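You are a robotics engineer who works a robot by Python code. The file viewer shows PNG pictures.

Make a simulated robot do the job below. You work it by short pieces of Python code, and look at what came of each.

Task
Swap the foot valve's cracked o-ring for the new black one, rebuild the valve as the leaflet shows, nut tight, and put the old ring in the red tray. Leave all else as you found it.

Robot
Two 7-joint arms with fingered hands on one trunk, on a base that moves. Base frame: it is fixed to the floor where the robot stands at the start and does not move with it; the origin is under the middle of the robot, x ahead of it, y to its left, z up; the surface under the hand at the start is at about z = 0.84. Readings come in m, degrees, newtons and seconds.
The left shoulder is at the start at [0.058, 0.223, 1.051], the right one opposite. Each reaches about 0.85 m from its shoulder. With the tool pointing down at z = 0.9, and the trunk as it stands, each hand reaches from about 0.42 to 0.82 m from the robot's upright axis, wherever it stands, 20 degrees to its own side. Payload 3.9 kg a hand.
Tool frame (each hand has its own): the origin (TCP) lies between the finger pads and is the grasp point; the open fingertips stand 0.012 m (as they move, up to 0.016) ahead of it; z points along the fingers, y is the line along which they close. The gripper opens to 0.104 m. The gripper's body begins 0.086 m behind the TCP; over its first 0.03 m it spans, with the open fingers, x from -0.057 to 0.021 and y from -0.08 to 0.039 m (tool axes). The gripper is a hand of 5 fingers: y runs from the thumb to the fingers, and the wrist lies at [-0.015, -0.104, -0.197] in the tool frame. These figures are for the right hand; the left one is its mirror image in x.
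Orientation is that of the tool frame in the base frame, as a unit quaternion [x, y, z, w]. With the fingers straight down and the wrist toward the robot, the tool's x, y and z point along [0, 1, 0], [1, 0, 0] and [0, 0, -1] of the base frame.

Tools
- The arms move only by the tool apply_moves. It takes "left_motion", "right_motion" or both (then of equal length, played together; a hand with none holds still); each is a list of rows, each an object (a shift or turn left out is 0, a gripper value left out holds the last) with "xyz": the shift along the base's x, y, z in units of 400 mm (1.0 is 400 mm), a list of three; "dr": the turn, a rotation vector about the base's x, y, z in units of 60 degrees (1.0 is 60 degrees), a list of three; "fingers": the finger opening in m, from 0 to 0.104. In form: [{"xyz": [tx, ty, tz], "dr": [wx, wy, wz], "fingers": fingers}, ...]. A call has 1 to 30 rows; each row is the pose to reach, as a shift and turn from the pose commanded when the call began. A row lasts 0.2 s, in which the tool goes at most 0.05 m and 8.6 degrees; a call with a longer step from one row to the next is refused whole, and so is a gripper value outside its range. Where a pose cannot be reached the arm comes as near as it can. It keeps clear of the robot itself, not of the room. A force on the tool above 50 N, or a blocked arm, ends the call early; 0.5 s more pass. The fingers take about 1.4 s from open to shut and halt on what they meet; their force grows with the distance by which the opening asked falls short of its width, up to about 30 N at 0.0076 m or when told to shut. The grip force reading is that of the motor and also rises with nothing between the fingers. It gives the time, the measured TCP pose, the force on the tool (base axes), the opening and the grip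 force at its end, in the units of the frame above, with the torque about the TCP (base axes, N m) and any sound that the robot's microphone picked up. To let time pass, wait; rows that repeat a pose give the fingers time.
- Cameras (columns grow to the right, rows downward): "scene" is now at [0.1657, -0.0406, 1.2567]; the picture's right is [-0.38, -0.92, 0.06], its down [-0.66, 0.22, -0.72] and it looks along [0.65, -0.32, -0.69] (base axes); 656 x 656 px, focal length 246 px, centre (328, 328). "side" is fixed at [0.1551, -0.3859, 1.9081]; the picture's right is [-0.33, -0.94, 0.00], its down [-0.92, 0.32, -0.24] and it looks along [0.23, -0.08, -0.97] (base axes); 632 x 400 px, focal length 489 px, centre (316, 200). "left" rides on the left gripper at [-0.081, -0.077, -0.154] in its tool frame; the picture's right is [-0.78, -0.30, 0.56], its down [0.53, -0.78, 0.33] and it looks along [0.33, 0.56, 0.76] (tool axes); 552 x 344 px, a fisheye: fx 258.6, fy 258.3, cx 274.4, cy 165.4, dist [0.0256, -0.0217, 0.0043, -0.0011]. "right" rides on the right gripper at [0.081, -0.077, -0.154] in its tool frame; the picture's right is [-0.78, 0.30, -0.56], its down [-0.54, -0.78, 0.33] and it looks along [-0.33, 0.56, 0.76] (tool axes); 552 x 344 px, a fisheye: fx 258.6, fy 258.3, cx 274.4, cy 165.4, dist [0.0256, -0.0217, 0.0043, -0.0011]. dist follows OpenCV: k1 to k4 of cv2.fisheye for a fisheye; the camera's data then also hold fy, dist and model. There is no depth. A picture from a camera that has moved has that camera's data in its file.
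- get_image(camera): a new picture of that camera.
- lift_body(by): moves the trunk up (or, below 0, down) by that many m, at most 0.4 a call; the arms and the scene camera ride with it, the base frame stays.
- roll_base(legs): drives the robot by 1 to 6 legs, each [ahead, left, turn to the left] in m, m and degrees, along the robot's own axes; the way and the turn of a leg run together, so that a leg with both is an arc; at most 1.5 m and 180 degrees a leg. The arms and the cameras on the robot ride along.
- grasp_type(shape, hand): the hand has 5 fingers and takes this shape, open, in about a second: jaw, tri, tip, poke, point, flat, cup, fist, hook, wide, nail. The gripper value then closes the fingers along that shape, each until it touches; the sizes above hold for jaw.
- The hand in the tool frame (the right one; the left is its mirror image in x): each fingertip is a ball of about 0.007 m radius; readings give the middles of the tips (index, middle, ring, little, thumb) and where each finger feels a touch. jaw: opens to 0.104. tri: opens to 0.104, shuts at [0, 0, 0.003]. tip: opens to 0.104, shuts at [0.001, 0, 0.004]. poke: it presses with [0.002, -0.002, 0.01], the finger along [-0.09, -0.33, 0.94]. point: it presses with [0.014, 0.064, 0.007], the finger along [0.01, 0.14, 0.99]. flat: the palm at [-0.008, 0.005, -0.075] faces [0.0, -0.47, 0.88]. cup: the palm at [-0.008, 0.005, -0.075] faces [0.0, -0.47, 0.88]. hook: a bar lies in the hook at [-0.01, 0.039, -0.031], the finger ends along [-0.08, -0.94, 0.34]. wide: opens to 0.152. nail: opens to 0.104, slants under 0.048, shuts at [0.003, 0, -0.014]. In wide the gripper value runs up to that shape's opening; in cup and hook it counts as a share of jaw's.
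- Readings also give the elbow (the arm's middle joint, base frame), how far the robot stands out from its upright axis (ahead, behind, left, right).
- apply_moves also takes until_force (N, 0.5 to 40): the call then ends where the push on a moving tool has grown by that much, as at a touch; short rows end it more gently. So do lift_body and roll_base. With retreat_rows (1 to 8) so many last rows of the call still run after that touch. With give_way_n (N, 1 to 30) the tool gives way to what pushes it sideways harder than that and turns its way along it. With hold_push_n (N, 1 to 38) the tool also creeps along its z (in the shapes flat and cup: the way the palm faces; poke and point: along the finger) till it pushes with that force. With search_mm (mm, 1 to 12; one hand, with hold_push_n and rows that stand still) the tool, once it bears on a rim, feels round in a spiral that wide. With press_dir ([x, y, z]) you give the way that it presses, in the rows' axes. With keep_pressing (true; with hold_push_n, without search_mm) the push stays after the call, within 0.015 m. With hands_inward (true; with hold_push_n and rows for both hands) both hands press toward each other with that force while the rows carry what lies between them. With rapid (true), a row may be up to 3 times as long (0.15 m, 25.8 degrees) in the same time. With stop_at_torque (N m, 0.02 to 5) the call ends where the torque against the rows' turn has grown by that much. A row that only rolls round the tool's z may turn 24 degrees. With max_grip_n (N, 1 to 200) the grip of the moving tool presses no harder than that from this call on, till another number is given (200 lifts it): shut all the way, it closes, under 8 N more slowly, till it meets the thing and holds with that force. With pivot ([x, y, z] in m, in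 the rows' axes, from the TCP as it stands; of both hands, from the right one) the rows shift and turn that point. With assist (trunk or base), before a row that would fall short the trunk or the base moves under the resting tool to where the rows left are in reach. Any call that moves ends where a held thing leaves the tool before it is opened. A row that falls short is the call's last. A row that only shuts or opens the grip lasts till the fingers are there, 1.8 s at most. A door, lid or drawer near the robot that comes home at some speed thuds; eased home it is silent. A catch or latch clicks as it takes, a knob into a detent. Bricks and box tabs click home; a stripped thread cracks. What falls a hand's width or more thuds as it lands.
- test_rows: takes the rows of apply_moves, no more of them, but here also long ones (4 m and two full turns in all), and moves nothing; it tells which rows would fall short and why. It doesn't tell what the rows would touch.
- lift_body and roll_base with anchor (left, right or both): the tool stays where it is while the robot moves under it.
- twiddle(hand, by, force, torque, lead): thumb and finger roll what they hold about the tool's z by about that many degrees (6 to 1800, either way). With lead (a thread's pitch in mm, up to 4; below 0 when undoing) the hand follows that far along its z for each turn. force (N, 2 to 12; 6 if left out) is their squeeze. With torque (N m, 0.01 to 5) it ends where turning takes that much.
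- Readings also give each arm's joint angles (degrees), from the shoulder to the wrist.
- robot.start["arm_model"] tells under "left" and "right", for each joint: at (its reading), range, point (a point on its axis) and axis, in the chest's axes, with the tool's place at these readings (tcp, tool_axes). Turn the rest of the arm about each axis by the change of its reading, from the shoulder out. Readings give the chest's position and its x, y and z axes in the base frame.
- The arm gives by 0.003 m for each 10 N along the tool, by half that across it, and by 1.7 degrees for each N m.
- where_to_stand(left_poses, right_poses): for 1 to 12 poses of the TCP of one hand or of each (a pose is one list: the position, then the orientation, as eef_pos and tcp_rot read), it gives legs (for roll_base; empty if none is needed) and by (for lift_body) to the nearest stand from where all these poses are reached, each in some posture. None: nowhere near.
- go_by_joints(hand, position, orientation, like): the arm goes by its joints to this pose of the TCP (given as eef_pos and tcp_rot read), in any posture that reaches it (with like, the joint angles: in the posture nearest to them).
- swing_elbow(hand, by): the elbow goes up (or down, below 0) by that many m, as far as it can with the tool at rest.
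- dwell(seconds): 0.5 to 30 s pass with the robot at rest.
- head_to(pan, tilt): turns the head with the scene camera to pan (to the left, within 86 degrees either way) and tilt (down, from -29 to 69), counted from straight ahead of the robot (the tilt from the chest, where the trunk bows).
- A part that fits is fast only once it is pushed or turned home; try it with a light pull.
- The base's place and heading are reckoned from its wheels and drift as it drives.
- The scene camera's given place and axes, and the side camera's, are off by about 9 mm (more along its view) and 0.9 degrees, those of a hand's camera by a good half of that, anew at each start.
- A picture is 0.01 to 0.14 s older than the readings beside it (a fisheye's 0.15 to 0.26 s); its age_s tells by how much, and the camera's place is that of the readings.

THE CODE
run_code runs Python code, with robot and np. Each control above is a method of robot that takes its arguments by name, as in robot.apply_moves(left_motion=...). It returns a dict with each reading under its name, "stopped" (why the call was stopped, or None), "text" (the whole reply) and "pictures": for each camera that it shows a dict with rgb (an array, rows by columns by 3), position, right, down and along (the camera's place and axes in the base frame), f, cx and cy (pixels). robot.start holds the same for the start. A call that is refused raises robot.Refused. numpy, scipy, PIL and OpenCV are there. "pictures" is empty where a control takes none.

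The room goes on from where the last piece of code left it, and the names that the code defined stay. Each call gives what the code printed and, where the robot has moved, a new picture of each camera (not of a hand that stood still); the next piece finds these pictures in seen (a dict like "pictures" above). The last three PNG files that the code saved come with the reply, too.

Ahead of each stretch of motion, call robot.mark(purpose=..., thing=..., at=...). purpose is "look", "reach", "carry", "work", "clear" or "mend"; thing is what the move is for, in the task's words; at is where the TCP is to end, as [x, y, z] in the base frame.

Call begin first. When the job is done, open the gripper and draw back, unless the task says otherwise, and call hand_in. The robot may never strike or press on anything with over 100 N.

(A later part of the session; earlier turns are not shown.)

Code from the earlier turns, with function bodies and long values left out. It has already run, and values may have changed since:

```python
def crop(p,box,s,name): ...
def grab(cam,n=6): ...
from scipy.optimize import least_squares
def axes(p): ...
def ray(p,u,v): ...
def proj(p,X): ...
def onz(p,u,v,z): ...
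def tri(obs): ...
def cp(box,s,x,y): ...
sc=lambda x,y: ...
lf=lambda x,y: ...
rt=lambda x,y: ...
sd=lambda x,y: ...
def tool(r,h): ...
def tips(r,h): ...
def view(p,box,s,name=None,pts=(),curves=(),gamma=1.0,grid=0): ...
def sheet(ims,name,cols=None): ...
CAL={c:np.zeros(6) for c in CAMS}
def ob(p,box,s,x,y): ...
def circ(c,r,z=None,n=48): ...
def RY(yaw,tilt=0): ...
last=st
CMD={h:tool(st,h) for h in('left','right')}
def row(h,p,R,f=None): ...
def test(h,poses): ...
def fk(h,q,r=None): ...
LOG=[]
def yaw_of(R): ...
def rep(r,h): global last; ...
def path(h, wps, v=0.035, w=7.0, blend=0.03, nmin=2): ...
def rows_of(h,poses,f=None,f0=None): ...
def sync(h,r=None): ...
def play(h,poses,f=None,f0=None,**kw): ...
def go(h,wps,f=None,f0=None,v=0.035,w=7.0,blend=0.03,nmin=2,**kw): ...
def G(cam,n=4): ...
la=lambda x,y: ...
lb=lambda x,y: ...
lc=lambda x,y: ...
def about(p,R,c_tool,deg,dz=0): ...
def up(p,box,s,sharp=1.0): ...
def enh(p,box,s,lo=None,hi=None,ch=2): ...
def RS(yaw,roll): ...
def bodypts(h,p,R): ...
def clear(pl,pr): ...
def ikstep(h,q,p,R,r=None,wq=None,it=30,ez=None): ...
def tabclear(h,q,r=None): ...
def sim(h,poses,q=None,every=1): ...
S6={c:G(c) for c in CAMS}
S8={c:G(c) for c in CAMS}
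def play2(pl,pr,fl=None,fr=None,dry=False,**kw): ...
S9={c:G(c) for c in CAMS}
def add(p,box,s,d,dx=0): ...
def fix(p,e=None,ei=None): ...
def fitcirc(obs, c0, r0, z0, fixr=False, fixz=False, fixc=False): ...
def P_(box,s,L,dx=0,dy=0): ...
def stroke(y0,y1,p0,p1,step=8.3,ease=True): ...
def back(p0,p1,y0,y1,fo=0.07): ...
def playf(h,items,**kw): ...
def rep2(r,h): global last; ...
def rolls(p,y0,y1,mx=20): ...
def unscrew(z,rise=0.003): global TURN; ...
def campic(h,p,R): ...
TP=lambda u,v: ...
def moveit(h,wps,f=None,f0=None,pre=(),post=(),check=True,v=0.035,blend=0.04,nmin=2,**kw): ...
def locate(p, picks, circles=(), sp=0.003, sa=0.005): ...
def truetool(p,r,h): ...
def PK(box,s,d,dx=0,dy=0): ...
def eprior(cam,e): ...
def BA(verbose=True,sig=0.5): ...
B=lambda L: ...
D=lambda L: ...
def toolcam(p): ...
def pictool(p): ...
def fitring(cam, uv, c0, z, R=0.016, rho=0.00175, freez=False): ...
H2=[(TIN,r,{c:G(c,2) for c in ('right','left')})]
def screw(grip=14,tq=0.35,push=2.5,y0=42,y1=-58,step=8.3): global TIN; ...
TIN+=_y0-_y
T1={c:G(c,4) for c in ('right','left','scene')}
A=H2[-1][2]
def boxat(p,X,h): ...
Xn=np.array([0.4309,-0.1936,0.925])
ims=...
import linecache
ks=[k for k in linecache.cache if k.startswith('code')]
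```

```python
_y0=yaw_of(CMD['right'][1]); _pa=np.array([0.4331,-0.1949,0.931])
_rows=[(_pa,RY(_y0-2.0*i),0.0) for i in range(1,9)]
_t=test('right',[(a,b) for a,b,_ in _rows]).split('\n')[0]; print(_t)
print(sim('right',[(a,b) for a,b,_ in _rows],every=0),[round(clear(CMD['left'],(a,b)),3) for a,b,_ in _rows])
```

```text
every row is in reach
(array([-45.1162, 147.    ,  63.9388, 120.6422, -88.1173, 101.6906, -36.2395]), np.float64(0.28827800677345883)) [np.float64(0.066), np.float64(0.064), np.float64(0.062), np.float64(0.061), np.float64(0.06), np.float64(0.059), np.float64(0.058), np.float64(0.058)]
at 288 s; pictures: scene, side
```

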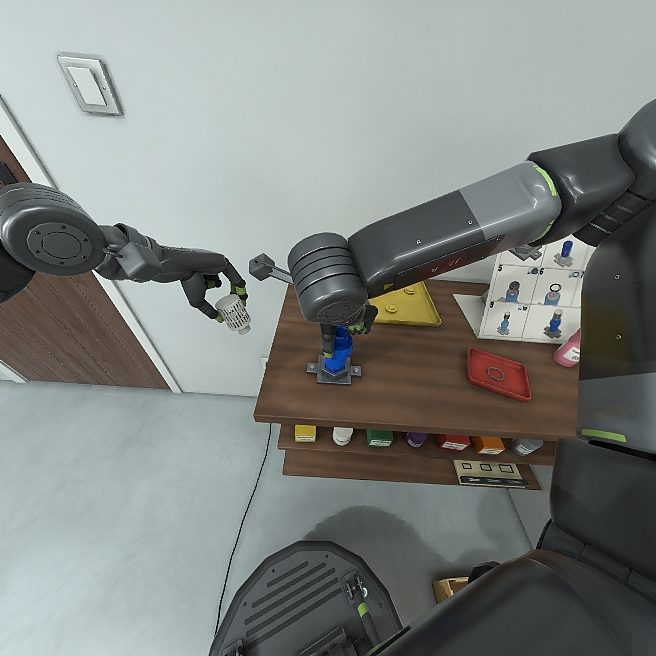

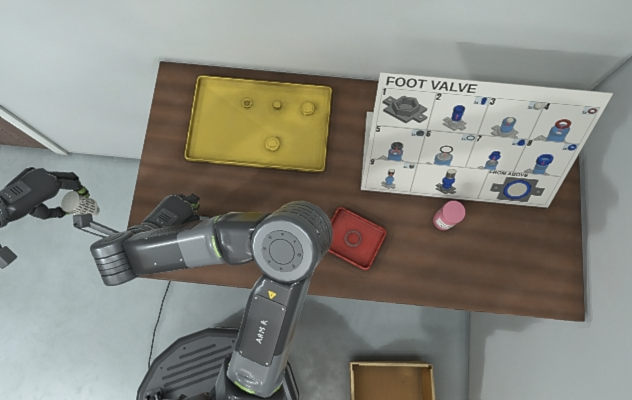

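```python
robot.mark(purpose='work',thing='nut',at=_pa.tolist())
r=robot.apply_moves(right_motion=[row('right',*x) for x in _rows],stop_at_torque=0.33); rep2(r,'right')
_y=yaw_of(tool(r,'right')[1]); TIN+=_y0-_y; print(TIN)
if r['stopped']: sync('right')
else: CMD['right']=(_rows[-1][0],_rows[-1][1])
print(r['text'])
T2={c:G(c,4) for c in ('right','left','scene')}
ims=[view(p,boxat(p,Xn,60),5,gamma=0.6) for p in (T1['right'],T2['right'])]+[view(p,boxat(p,Xn,40),7.5,gamma=0.6) for p in (T1['left'],T2['left'])]
sheet(ims,'a.png',2)
```

```text
t 291.5 p [ 0.4336 -0.1952  0.931 ] yaw -64.7 F [3.1, -3.1, 0.5] mean None T [0.02, 0.0, 0.8] w 0.0412 g 30.0 q [-48.4, 146.6, 67.6, 120.9, -89.9, 104.8, -36.1] stop None
   touch [[0.0074, 0.0264, 0.0038], [-0.0076, 0.0282, 0.0047], None, None, [-0.0004, -0.0286, 0.003]] []
1109.553909828392
time: 291.5
left_eef_pos: [0.5281, -0.0191, 0.9814]
left_tcp_rot: [0.946, 0.302, -0.036, 0.11]
left_ft_force: [0.3, -0.4, -1.0]
left_wrist_torque: [-0.01, 0.01, -0.04]
left_grip_width: 0.0221
left_grip_force: 11.4
left_shape: tri
left_fingertips: [[-0.0096, 0.0214, 0.0044], [0.0084, 0.0142, 0.0026], [0.0244, -0.0039, -0.0662], [0.0369, -0.0046, -0.0709], [-0.0009, -0.0209, 0.0028]]
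left_touch: [[-0.0103, 0.0205, 0.0045], [0.0049, 0.0117, 0.0027], -, -, [-0.0016, -0.0191, 0.0029]]
left_joint angles: [102.2, 31.7, -77.0, 97.4, 90.6, -55.9, 15.4]
left_elbow: [0.3455, 0.3808, 1.0777]
right_eef_pos: [0.4336, -0.1952, 0.931]
right_tcp_rot: [0.976, 0.219, 0.001, 0.002]
right_ft_force: [3.1, -3.1, 0.5]
right_wrist_torque: [0.02, 0.0, 0.8]
right_grip_width: 0.0412
right_grip_force: 30.0
right_shape: tri
right_fingertips: [[0.0085, 0.0292, 0.0047], [-0.0081, 0.0315, 0.0043], [-0.0247, -0.0046, -0.0644], [-0.0372, -0.0061, -0.0713], [-0.0007, -0.0334, 0.0028]]
right_touch: [[0.0074, 0.0264, 0.0038], [-0.0076, 0.0282, 0.0047], -, -, [-0.0004, -0.0286, 0.003]]
right_joint angles: [-48.4, 146.6, 67.6, 120.9, -89.9, 104.8, -36.1]
right_elbow: [0.2945, -0.3861, 1.208]
right joints allow a turn about the tool's z of: [10.0, -110.0]
trunk travel left (down, up): [-0.18, 0.211]
robot x, y, heading: [0.0007, 0.001, 0.1]
stands out: [0.593, 0.421, 0.448, 0.461]
chest position: [0.0186, 0.0001, 1.0638]
chest axes: [[0.9871, 0.0002, -0.1602], [0.0, 1.0, 0.0008], [0.1602, -0.0007, 0.9871]]
head pan, tilt: [-22.9, 34.9]
stops so far: 1
at 291 s; pictures: scene, right, side, a.png
```

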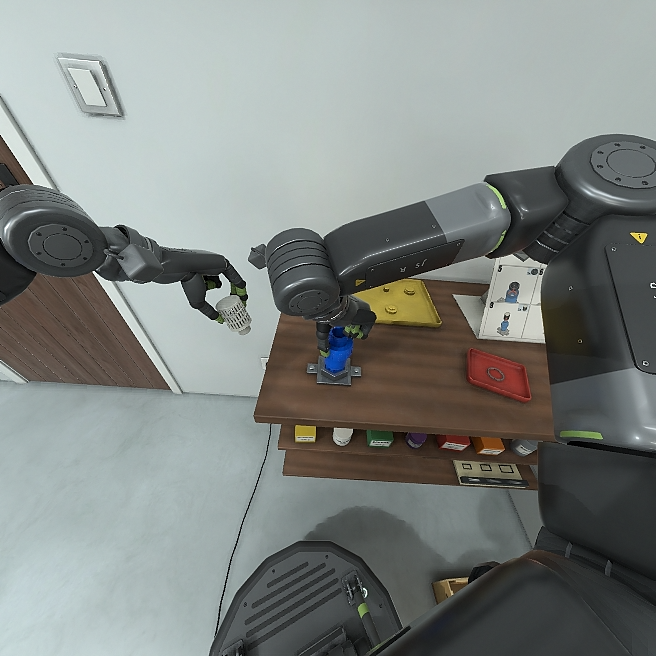

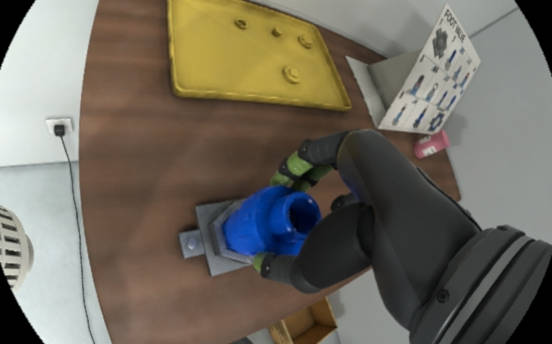

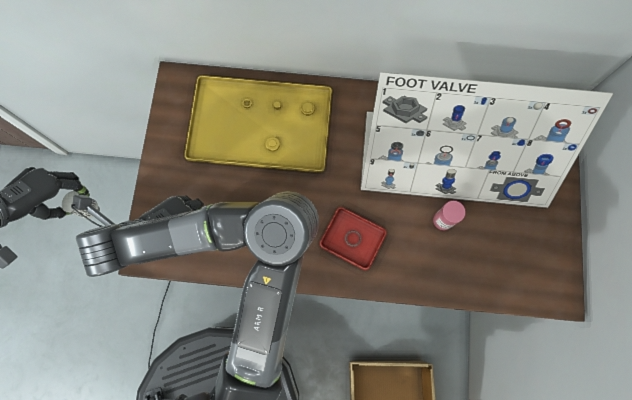

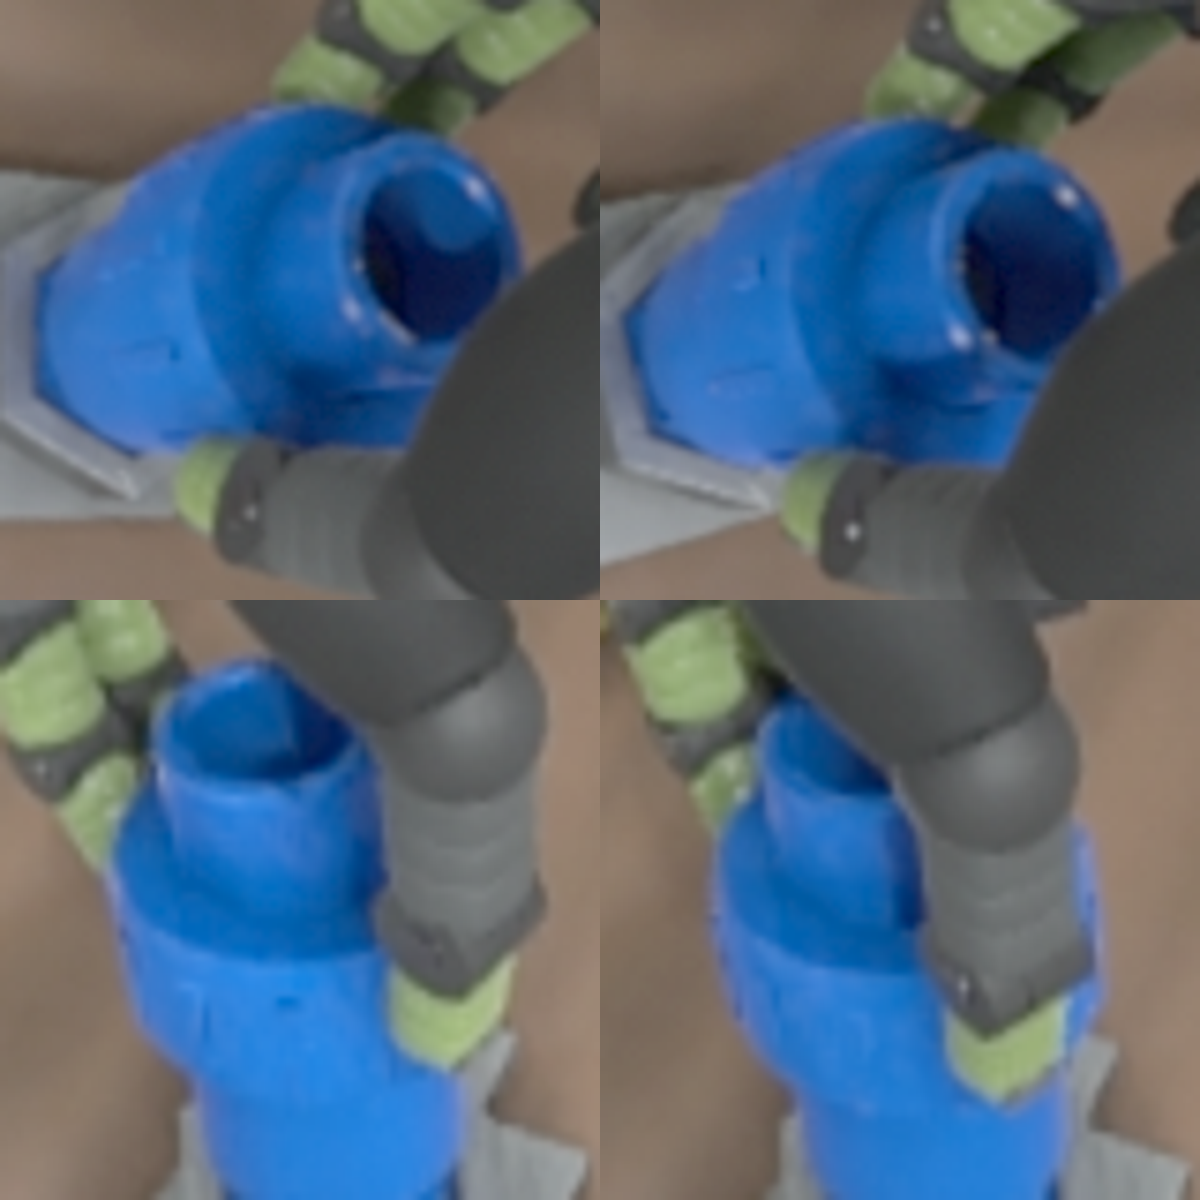

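```python
T2['left']=G('left',8); T2['scene']=G('scene',8); T2['right']=G('right',8); rT2=last
bx=(215,145,345,265)
sheet([view(p,bx,5,gamma=.9) for p in (S6['left'],S8['left'],S9['left'],T2['left'])],'a.png',2)
sheet([view(T2['scene'],(200,275,270,345),9),view(T2['right'],(0,190,70,310),5.2),view(T1['right'],(0,90,70,210),5.2)],'b.png')
print(CAL)
```

```text
{'scene': array([-0.0015,  0.0034, -0.0088, -0.0028,  0.0074, -0.0004]), 'side': array([ 0.0006,  0.001 ,  0.0003,  0.0054,  0.0032, -0.0008]), 'left': array([ 0.0058,  0.0016, -0.0011, -0.0104,  0.0065,  0.0002]), 'right': array([-0.0023, -0.0049, -0.0044, -0.0008, -0.0029, -0.0042])}
at 291 s; pictures: a.png, b.png
```

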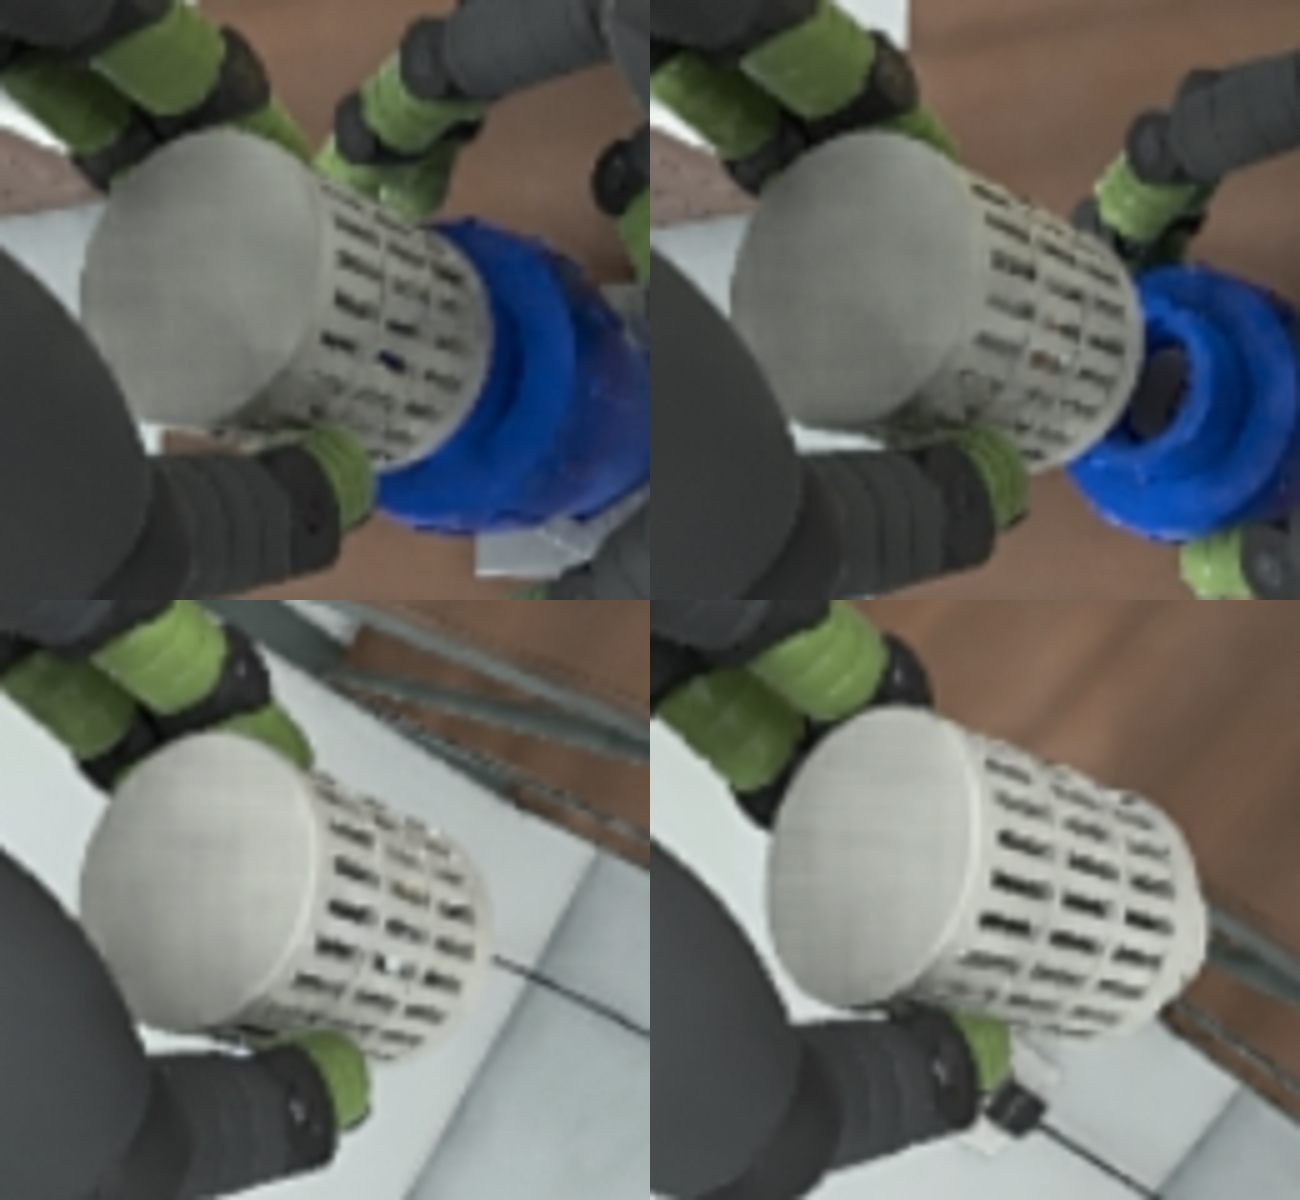

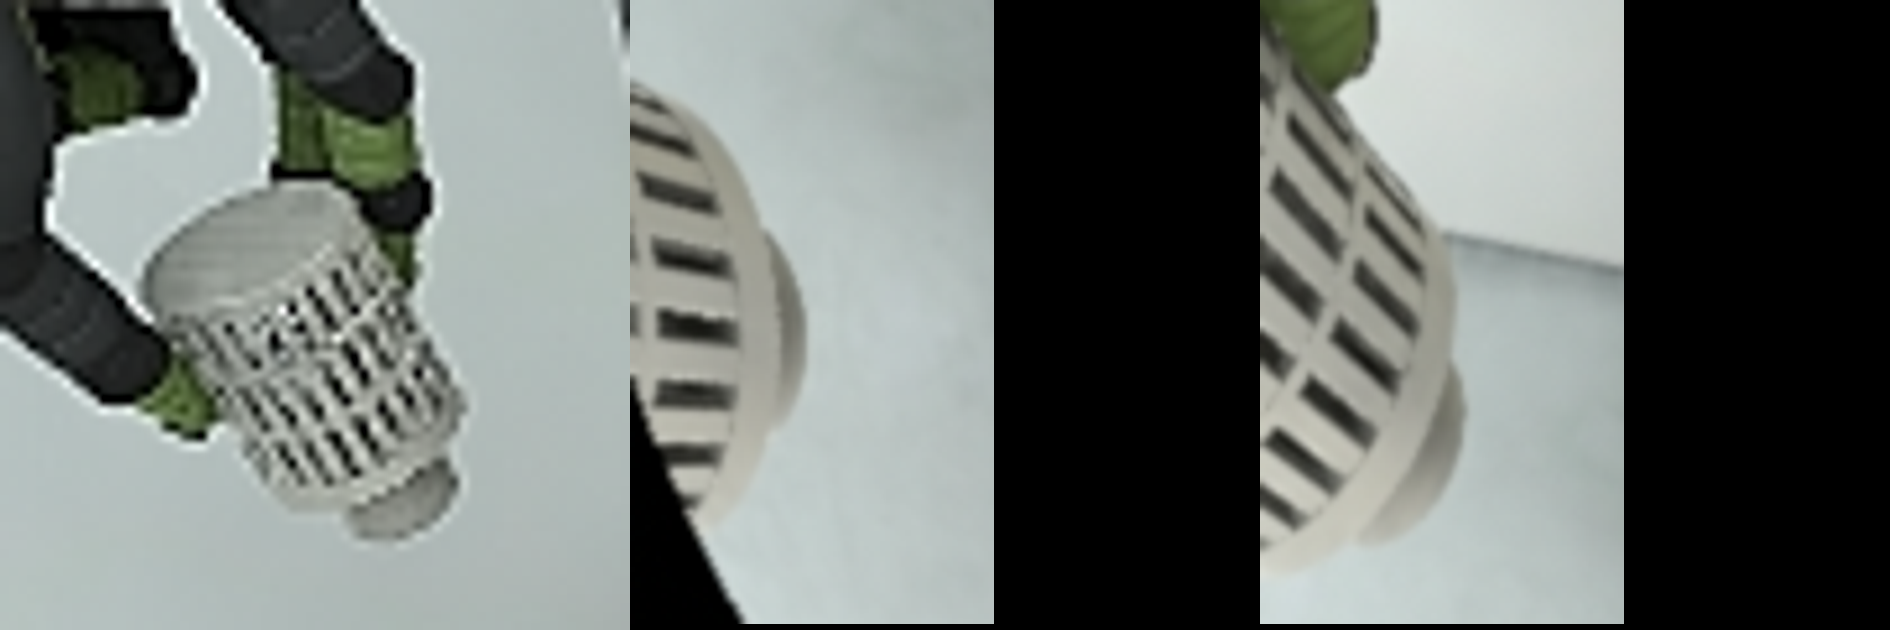

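```python
for l in LOG:
    if l['time']>15: print(l['time'],l['left_grip_width'],l['left_grip_force'],l['left_fingertips'][0],l['left_fingertips'][1],l['left_fingertips'][4],l['left_touch'][:2],l['left_touch'][4])
```

```text
[-0.0009, -0.0207, 0.0029]
119.8 0.03 15.9 [-0.0091, 0.0229, 0.0048] [0.008, 0.0209, 0.0032] [0.0003, -0.0242, 0.0034] [[-0.0076, 0.0201, 0.0037], [0.0059, 0.0178, 0.0067]] [-0.0008, -0.0208, 0.0032]
122.0 0.03 16.2 [-0.0091, 0.0229, 0.0048] [0.008, 0.0209, 0.0032] [0.0003, -0.0242, 0.0034] [[-0.0074, 0.0194, 0.0032], [0.0051, 0.0183, 0.0075]] [-0.001, -0.0209, 0.0031]
126.3 0.03 16.0 [-0.0091, 0.0229, 0.0048] [0.0075, 0.0198, 0.0037] [0.0003, -0.0242, 0.0034] [[-0.008, 0.0201, 0.0039], [0.0057, 0.0186, 0.0076]] [-0.0008, -0.021, 0.003]
128.6 0.0289 16.5 [-0.0092, 0.0212, 0.0046] [0.0088, 0.0197, 0.0031] [-0.0002, -0.022, 0.002] [[-0.0076, 0.0208, 0.0036], [0.0048, 0.0169, 0.0098]] [0.0001, -0.0215, 0.0017]
131.1 0.0289 16.1 [-0.0092, 0.0212, 0.0046] [0.0088, 0.0197, 0.0031] [-0.0002, -0.022, 0.002] [[-0.008, 0.0197, 0.0035], [0.005, 0.0165, 0.0098]] [0.0001, -0.0212, 0.0021]
134.4 0.0286 15.5 [-0.0092, 0.0212, 0.0046] [0.0096, 0.0188, 0.0031] [-0.0012, -0.0224, 0.0029] [[-0.0079, 0.0206, 0.0042], [0.0047, 0.017, 0.0092]] [-0.0012, -0.0212, 0.0031]
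136.4 0.0282 15.7 [-0.0092, 0.0212, 0.0046] [0.0092, 0.0197, 0.0024] [-0.0006, -0.0223, 0.0033] [[-0.0077, 0.0202, 0.0039], [0.0048, 0.0167, 0.0097]] [0.0004, -0.0211, 0.003]
139.7 0.0282 16.8 [-0.0092, 0.0212, 0.0046] [0.0092, 0.0197, 0.0024] [-0.0008, -0.0227, 0.0026] [[-0.0076, 0.0197, 0.0034], [0.0049, 0.0169, 0.0098]] [-0.0016, -0.0209, 0.0028]
140.6 0.0282 16.3 [-0.0092, 0.0212, 0.0046] [0.0092, 0.0197, 0.0024] [-0.0003, -0.0221, 0.0027] [[-0.0079, 0.02, 0.0038], [0.0052, 0.0168, 0.0102]] [-0.0012, -0.0222, 0.0029]
142.8 0.0282 15.8 [-0.0092, 0.0212, 0.0046] [0.0092, 0.0197, 0.0024] [-0.0003, -0.0221, 0.0027] [[-0.0078, 0.0198, 0.0036], [0.0049, 0.0168, 0.0106]] [-0.001, -0.0214, 0.004]
144.5 0.0282 15.4 [-0.0092, 0.0212, 0.0046] [0.0092, 0.0197, 0.0024] [-0.0003, -0.0221, 0.0027] [[-0.008, 0.0201, 0.0036], [0.0051, 0.0164, 0.0107]] [-0.0014, -0.0217, 0.0032]
145.8 0.0282 16.1 [-0.0092, 0.0212, 0.0046] [0.0092, 0.0197, 0.0024] [-0.0003, -0.0221, 0.0027] [[-0.0086, 0.0201, 0.0035], [0.0057, 0.0171, 0.0102]] [-0.0012, -0.021, 0.0035]
147.6 0.0278 16.3 [-0.0087, 0.0214, 0.0034] [0.0088, 0.0171, 0.003] [-0.0005, -0.0216, 0.0021] [[-0.0092, 0.0211, 0.0048], [0.0044, 0.0159, 0.0096]] [0.0007, -0.0199, 0.0025]
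149.3 0.0278 16.3 [-0.0087, 0.0214, 0.0034] [0.0088, 0.0171, 0.003] [-0.0005, -0.0216, 0.0021] [[-0.0092, 0.0209, 0.0039], [0.0053, 0.0155, 0.0099]] [-0.0004, -0.0211, 0.0024]
153.5 0.0266 16.0 [-0.0092, 0.0213, 0.004] [0.0106, 0.0165, 0.0039] [0.0, -0.0224, 0.0029] [[-0.0093, 0.0203, 0.004], [0.0067, 0.0152, 0.0108]] [-0.0014, -0.0192, 0.0028]
155.4 0.0266 15.6 [-0.0092, 0.0213, 0.004] [0.0106, 0.0165, 0.0039] [0.0, -0.0224, 0.0029] [[-0.0101, 0.0198, 0.0045], [0.006, 0.0144, 0.01]] [-0.0011, -0.0201, 0.0021]
157.5 0.0264 16.1 [-0.0092, 0.0213, 0.004] [0.0085, 0.0171, 0.0035] [0.0, -0.0224, 0.0029] [[-0.0088, 0.0202, 0.0043], [0.0045, 0.0147, 0.0096]] [0.0, -0.0208, 0.003]
161.6 0.026 11.2 [-0.0078, 0.0208, 0.0037] [0.0085, 0.0171, 0.0035] [-0.001, -0.0235, 0.0027] [[-0.0091, 0.0184, 0.0042], [0.0034, 0.0135, 0.0101]] [-0.001, -0.0215, 0.0032]
163.2 0.0262 11.1 [-0.0085, 0.0203, 0.004] [0.0082, 0.0171, 0.0029] [-0.0003, -0.0233, 0.0035] [[-0.0091, 0.0192, 0.0042], [0.0035, 0.0139, 0.0095]] [0.0001, -0.0212, 0.003]
164.9 0.0262 11.1 [-0.0085, 0.0203, 0.004] [0.0082, 0.0171, 0.0029] [-0.0003, -0.0233, 0.0035] [[-0.0089, 0.019, 0.0043], [0.0038, 0.0151, 0.0102]] [-0.0004, -0.0205, 0.0024]
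166.5 0.0263 11.0 [-0.0085, 0.0203, 0.004] [0.0082, 0.0171, 0.0029] [-0.0014, -0.0229, 0.0031] [[-0.0091, 0.0209, 0.0036], [0.0034, 0.0133, 0.0098]] [-0.0005, -0.0215, 0.0024]
170.5 0.0256 11.0 [-0.0096, 0.0218, 0.0039] [0.0094, 0.0171, 0.0035] [-0.0001, -0.0223, 0.0029] [[-0.0098, 0.0195, 0.0038], [0.0071, 0.0141, 0.0044]] [-0.0007, -0.0192, 0.0027]
173.1 0.0248 11.7 [-0.0087, 0.0219, 0.0052] [0.0094, 0.0171, 0.0035] [-0.0001, -0.0223, 0.0029] [[-0.0091, 0.0198, 0.0044], [0.0057, 0.0155, 0.0046]] [-0.0015, -0.0195, 0.0032]
176.0 0.0254 11.4 [-0.0102, 0.0208, 0.0034] [0.0094, 0.0171, 0.0035] [0.0006, -0.0216, 0.0025] [[-0.01, 0.0204, 0.0031], [0.0069, 0.0143, 0.0036]] [0.0016, -0.0195, 0.003]
176.9 0.0253 11.0 [-0.0102, 0.0208, 0.0034] [0.0094, 0.0171, 0.0035] [0.0003, -0.021, 0.0028] [[-0.0094, 0.0199, 0.005], [0.0064, 0.0141, 0.0036]] [0.0006, -0.0202, 0.0031]
179.4 0.0253 10.7 [-0.0102, 0.0208, 0.0034] [0.0082, 0.0171, 0.0047] [-0.0001, -0.022, 0.003] [[-0.0106, 0.0194, 0.0037], [0.0062, 0.0148, 0.0032]] [-0.0009, -0.0202, 0.0036]
181.1 0.0253 11.0 [-0.0102, 0.0208, 0.0034] [0.0082, 0.0171, 0.0047] [-0.0001, -0.022, 0.003] [[-0.0101, 0.0198, 0.0038], [0.0056, 0.0143, 0.0039]] [-0.001, -0.0203, 0.0027]
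185.0 0.0253 11.1 [-0.0102, 0.0208, 0.0034] [0.0082, 0.0171, 0.0047] [0.0, -0.0217, 0.0028] [[-0.0095, 0.0202, 0.004], [0.0058, 0.0143, 0.0055]] [-0.0011, -0.0201, 0.004]
187.6 0.025 11.3 [-0.0078, 0.0221, 0.0054] [0.0082, 0.0171, 0.0047] [-0.0008, -0.0221, 0.0033] [[-0.0081, 0.0214, 0.0036], [0.005, 0.0147, 0.0102]] [-0.0017, -0.0195, 0.0038]
192.3 0.0252 11.3 [-0.0088, 0.0224, 0.0038] [0.0082, 0.0171, 0.0047] [-0.001, -0.0222, 0.0029] [[-0.0084, 0.0197, 0.004], [0.0056, 0.0143, 0.0083]] [0.0001, -0.02, 0.0026]
194.0 0.0258 10.8 [-0.0097, 0.0207, 0.0035] [0.0105, 0.0163, 0.0034] [-0.001, -0.0222, 0.0029] [[-0.009, 0.0202, 0.0035], [0.0058, 0.0144, 0.0077]] [-0.0018, -0.0197, 0.0034]
197.6 0.0258 11.6 [-0.0097, 0.0207, 0.0035] [0.0105, 0.0163, 0.0034] [-0.001, -0.0222, 0.0029] [[-0.0092, 0.0195, 0.0042], [0.0059, 0.0139, 0.008]] [-0.0015, -0.0204, 0.0027]
200.6 0.0237 11.3 [-0.0097, 0.0207, 0.0035] [0.0105, 0.0163, 0.0034] [0.0009, -0.0218, 0.0029] [[-0.009, 0.019, 0.0037], [0.0061, 0.0124, 0.0116]] [0.0004, -0.0196, 0.0038]
203.7 0.0236 11.4 [-0.0097, 0.0207, 0.0035] [0.0105, 0.0163, 0.0034] [-0.0001, -0.0212, 0.003] [[-0.0093, 0.019, 0.0041], [0.0067, 0.0123, 0.0112]] [0.0, -0.0203, 0.0041]
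212.3 0.0231 11.1 [-0.009, 0.0222, 0.0052] [0.0086, 0.0148, 0.0043] [-0.0009, -0.0208, 0.0027] [[-0.0087, 0.0195, 0.004], [0.0057, 0.0133, 0.0108]] [-0.0019, -0.0188, 0.0033]
220.0 0.0224 11.2 [-0.0095, 0.0223, 0.0053] [0.0092, 0.014, 0.0047] [-0.0009, -0.0208, 0.0027] [[-0.0101, 0.02, 0.0048], [0.0063, 0.0122, 0.0057]] [-0.0013, -0.0188, 0.003]
227.9 0.0228 11.8 [-0.0088, 0.0222, 0.0054] [0.0087, 0.014, 0.0048] [-0.0023, -0.0214, 0.0031] [[-0.009, 0.021, 0.0054], [0.0061, 0.0121, 0.0045]] [-0.0027, -0.0186, 0.0032]
235.9 0.0215 10.9 [-0.0088, 0.0222, 0.0054] [0.0087, 0.014, 0.0048] [0.0, -0.0205, 0.0034] [[-0.0089, 0.0208, 0.0051], [0.0062, 0.012, 0.0065]] [-0.0009, -0.0195, 0.003]
243.7 0.0214 11.4 [-0.0088, 0.0222, 0.0054] [0.0087, 0.014, 0.0048] [0.0, -0.0205, 0.0034] [[-0.0085, 0.0211, 0.0045], [0.0062, 0.0115, 0.0062]] [-0.0002, -0.0188, 0.0035]
251.1 0.0214 11.0 [-0.0088, 0.0222, 0.0054] [0.0087, 0.014, 0.0048] [0.0, -0.0205, 0.0034] [[-0.0092, 0.0209, 0.0043], [0.0056, 0.0119, 0.0041]] [-0.0005, -0.0188, 0.0031]
259.1 0.0244 11.0 [-0.0101, 0.0212, 0.004] [0.0091, 0.0134, 0.0017] [0.0004, -0.0221, 0.0033] [[-0.0098, 0.019, 0.004], [0.0053, 0.0106, 0.0081]] [-0.0009, -0.0195, 0.003]
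266.7 0.0223 10.7 [-0.0096, 0.0214, 0.0046] [0.0087, 0.0142, 0.0029] [-0.0005, -0.0208, 0.0027] [[-0.01, 0.02, 0.004], [0.0058, 0.0108, 0.0068]] [-0.002, -0.0184, 0.0026]
274.1 0.0225 11.3 [-0.0096, 0.0214, 0.0046] [0.0089, 0.0138, 0.0039] [-0.0019, -0.0214, 0.0034] [[-0.0102, 0.0202, 0.0041], [0.0046, 0.0124, 0.0077]] [-0.0026, -0.0197, 0.0031]
283.6 0.0231 10.4 [-0.0096, 0.0214, 0.0046] [0.0084, 0.0142, 0.0026] [-0.0019, -0.0214, 0.0034] [[-0.0095, 0.0204, 0.0037], None] [-0.0026, -0.0185, 0.0028]
288.4 0.022 11.2 [-0.0096, 0.0214, 0.0044] [0.0084, 0.0142, 0.0026] [0.0003, -0.021, 0.0037] [[-0.0101, 0.0204, 0.0048], [0.0053, 0.0117, 0.0061]] [-0.0007, -0.0199, 0.0032]
291.5 0.0221 11.4 [-0.0096, 0.0214, 0.0044] [0.0084, 0.0142, 0.0026] [-0.0009, -0.0209, 0.0028] [[-0.0103, 0.0205, 0.0045], [0.0049, 0.0117, 0.0027]] [-0.0016, -0.0191, 0.0029]
at 291 s; pictures: none, as the robot has not moved
```

```python
bx=(222,155,332,247)
view(T2['left'],bx,12,'a.png',gamma=1.0)
bx8=(222,160,332,252)
view(S8['left'],bx8,12,'b.png',gamma=.9)
bxs=(208,288,260,340)
view(T2['scene'],bxs,20,'c.png',gamma=1.3)
```

```text
at 291 s; pictures: a.png, b.png, c.png
```

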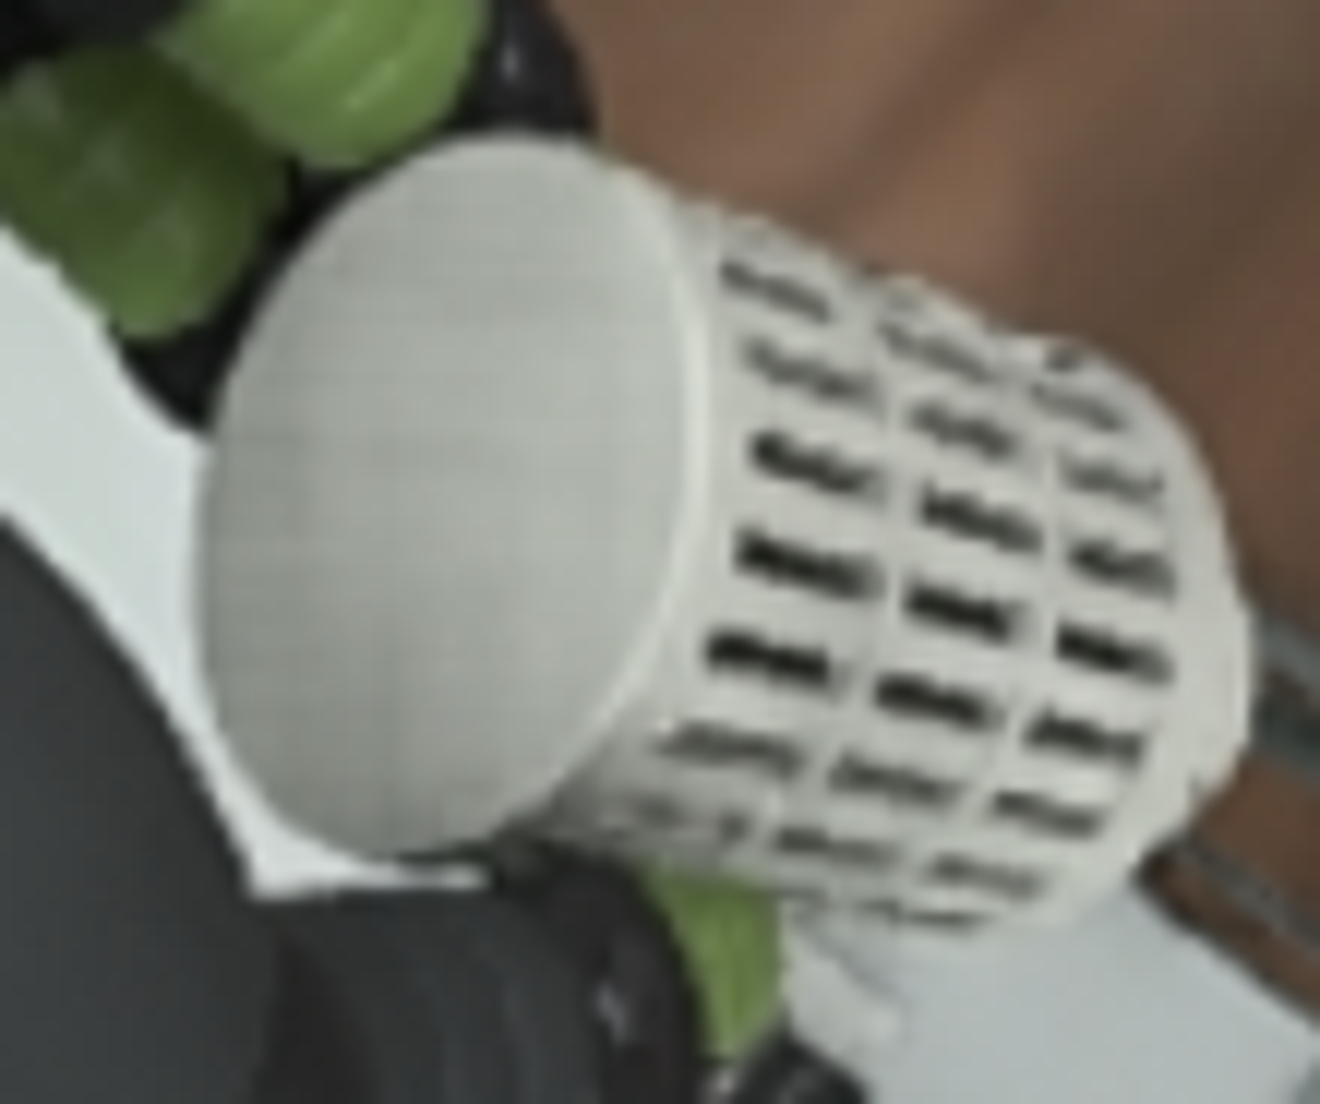

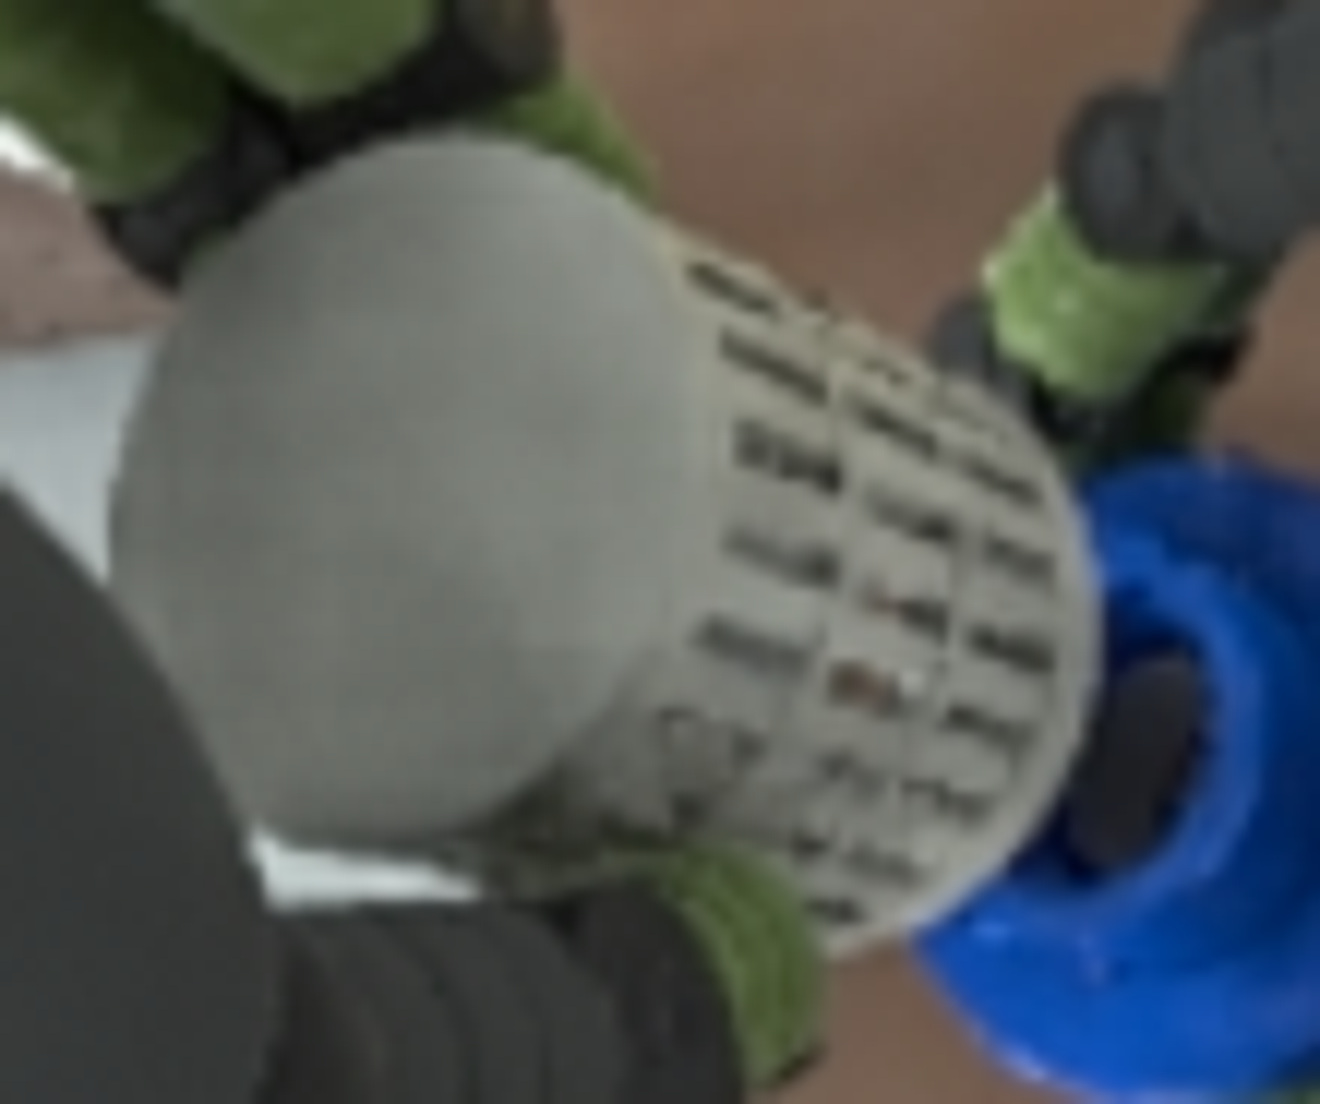

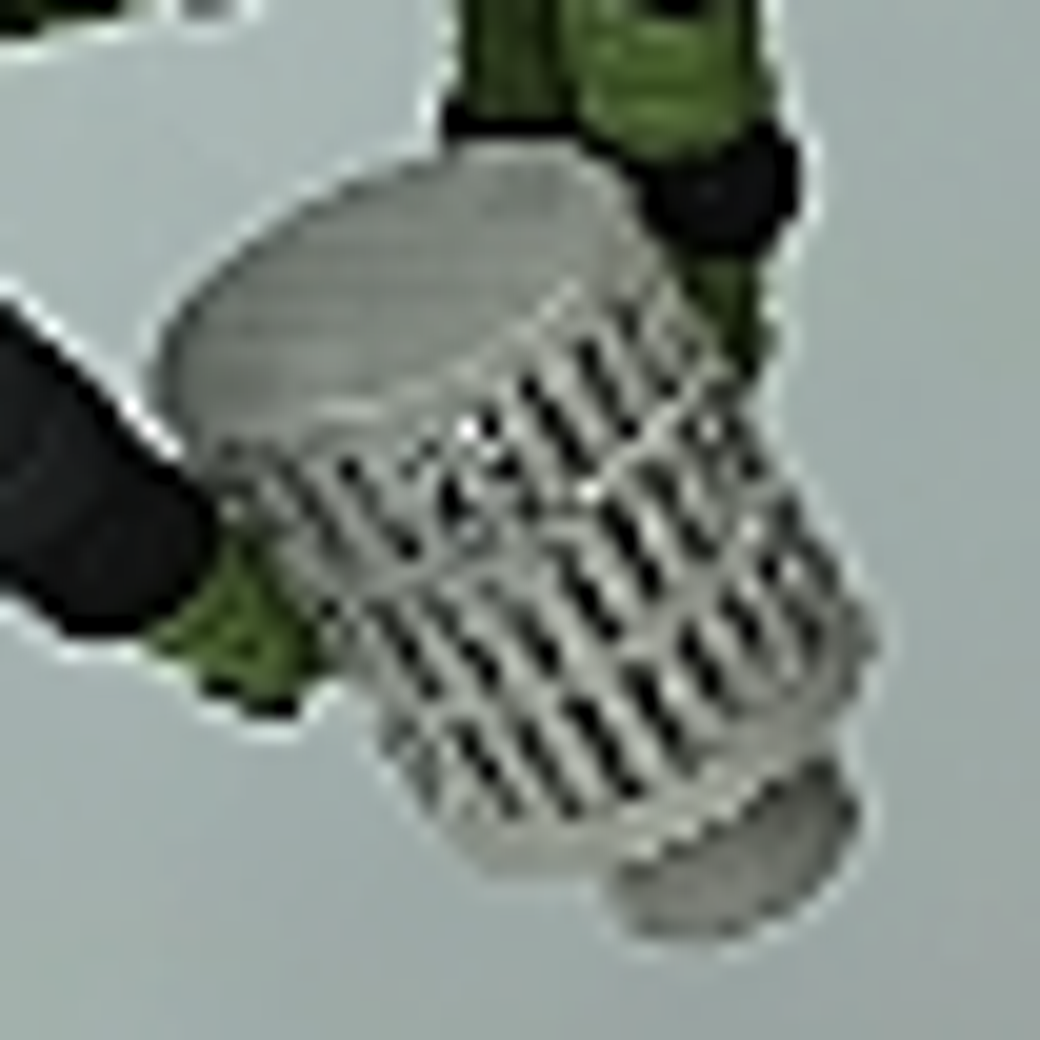

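```python
def circ3(c,ax,r_,n=720):
    ax=np.array(ax)/np.linalg.norm(ax); u=np.cross(ax,[0,1,0]); u/=np.linalg.norm(u); v=np.cross(ax,u)
    a=np.linspace(0,2*np.pi,n,endpoint=False); return np.array(c)+r_*(np.outer(np.cos(a),u)+np.outer(np.sin(a),v))
def cres(p,C3,uv):
    Q=proj(p,C3); o=[]
    for q in uv:
        d=np.linalg.norm(Q-q,axis=1); i=d.argmin(); t=Q[(i+1)%len(Q)]-Q[i-1]; t/=np.linalg.norm(t); e=np.array(q)-Q[i]; o.append(e[0]*t[1]-e[1]*t[0])
    return np.array(o)
def smodel(x,dim,n=720):
    c=np.array(x[:3]); ax=np.array([x[3],x[4],1.]); ax/=np.linalg.norm(ax); rt,rb,L_,rs,Ls=dim
    return [circ3(c,ax,rt,n),circ3(c+ax*L_,ax,rb,n),circ3(c+ax*(L_+Ls),ax,rs,n)],ax
OB_now=[P_(bx,12,[(510,135),(420,155),(330,205),(260,295),(212,420),(197,560),(212,700),(265,810),(380,860),(500,830),(600,735),(665,610),(700,460),(690,300),(650,195),(590,150)]),
 P_(bx,12,[(1100,348),(1170,410),(1215,510),(1200,770),(1140,865),(1060,920),(950,945)]),P_(bx,12,[(1250,630),(1250,700),(1230,770)])]
OB_8=[P_(bx8,12,[(450,133),(350,150),(260,205),(180,300),(128,420),(110,540),(260,820),(380,840),(490,810),(590,730),(660,610),(695,460),(680,300),(630,210),(550,152)]),
 P_(bx8,12,[(1020,420),(1075,510),(1100,620),(1085,730),(1040,820),(960,900),(860,948)]),[]]
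OB_s=[P_(bxs,20,[(155,380),(190,310),(280,220),(400,160),(520,140),(600,165),(600,260),(500,350),(360,410),(220,440)]),P_(bxs,20,[(470,870),(560,880),(680,850),(780,790),(850,700),(875,640)]),P_(bxs,20,[(620,915),(700,942),(790,910),(850,850),(858,800)])]
pL,RL_=tool(rT2,'left'); cs=fix(T2['scene']); cl_=toolcam(T2['left']); c8=toolcam(S8['left'])
def resS(x,use_scene=True):
    dim=x[:5]; x8=x[5:10]; xn=x[10:15]; sh=x[15:18]; o=[]
    for C3,uv in zip(smodel(x8,dim)[0],OB_8): o.append(cres(c8,C3,uv)/.5)
    for C3,uv in zip(smodel(xn,dim)[0],OB_now):
        o.append(cres(cl_,C3,uv)/.5)
    if use_scene:
        for C3,uv in zip(smodel(xn,dim)[0],OB_s): o.append(cres(cs,pL+sh+C3@RL_.T,uv)/.5)
    o.append((x8-np.array([0,-.002,-.0187,0,0]))/np.array([.001,.001,.0015,.015,.015]))
    o.append((dim-np.array([.018,.018,.049,.0118,.014]))/np.array([.003,.003,.003,.0007,.003])); o.append(sh/.002)
    return np.concatenate(o)
x0=np.array([.018,.018,.049,.0118,.014, 0,-.002,-.0187,0,0, -.006,0,-.0187,-.1,0, 0,0,0])
for us in (False,True):
    s=least_squares(resS,x0,x_scale=[.001]*8+[.02]*2+[.001]*3+[.02]*2+[.001]*3,diff_step=None,args=(us,),jac='3-point')
    print(us,'dim',s.x[:5],'S8',s.x[5:10],'now',s.x[10:15],'sh',s.x[15:],'rms',np.sqrt(np.mean(s.fun**2)))
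    Cn,ax=smodel(s.x[10:15],s.x[:5]); print(' tilt',np.degrees(np.arccos(ax[2])),'tip',Cn[2].mean(0))
SX=s.x.copy()
Cn=smodel(SX[10:15],SX[:5],90)[0]
sheet([view(cl_,bx,6,curves=Cn),view(cs,bxs,11,curves=[pL+SX[15:18]+c@RL_.T for c in Cn])],'a.png')
sheet([view(fix(T2['right']),(0,190,70,310),5.2,curves=[pL+c@RL_.T for c in Cn]),view(fix(T1['right']),(0,90,70,210),5.2,curves=[pL+c@RL_.T for c in Cn])],'b.png')
```

```text
False dim [0.0213 0.0213 0.051  0.0121 0.0171] S8 [-0.0036 -0.0002 -0.0167  0.0132 -0.0081] now [-0.0078  0.0008 -0.0174 -0.1591 -0.0601] sh [0. 0. 0.] rms 0.86261068656642
 tilt 9.652205425270767 tip [-0.0185 -0.0033  0.0498]
True dim [0.0212 0.0212 0.05   0.0121 0.0167] S8 [-0.0041 -0.0007 -0.0175  0.0095 -0.0119] now [-0.0084  0.0002 -0.0184 -0.1626 -0.0653] sh [ 0.0026 -0.0017  0.0004] rms 0.8264316460471657
 tilt 9.941105131630303 tip [-0.0191 -0.0041  0.0474]
at 291 s; pictures: a.png, b.png
```

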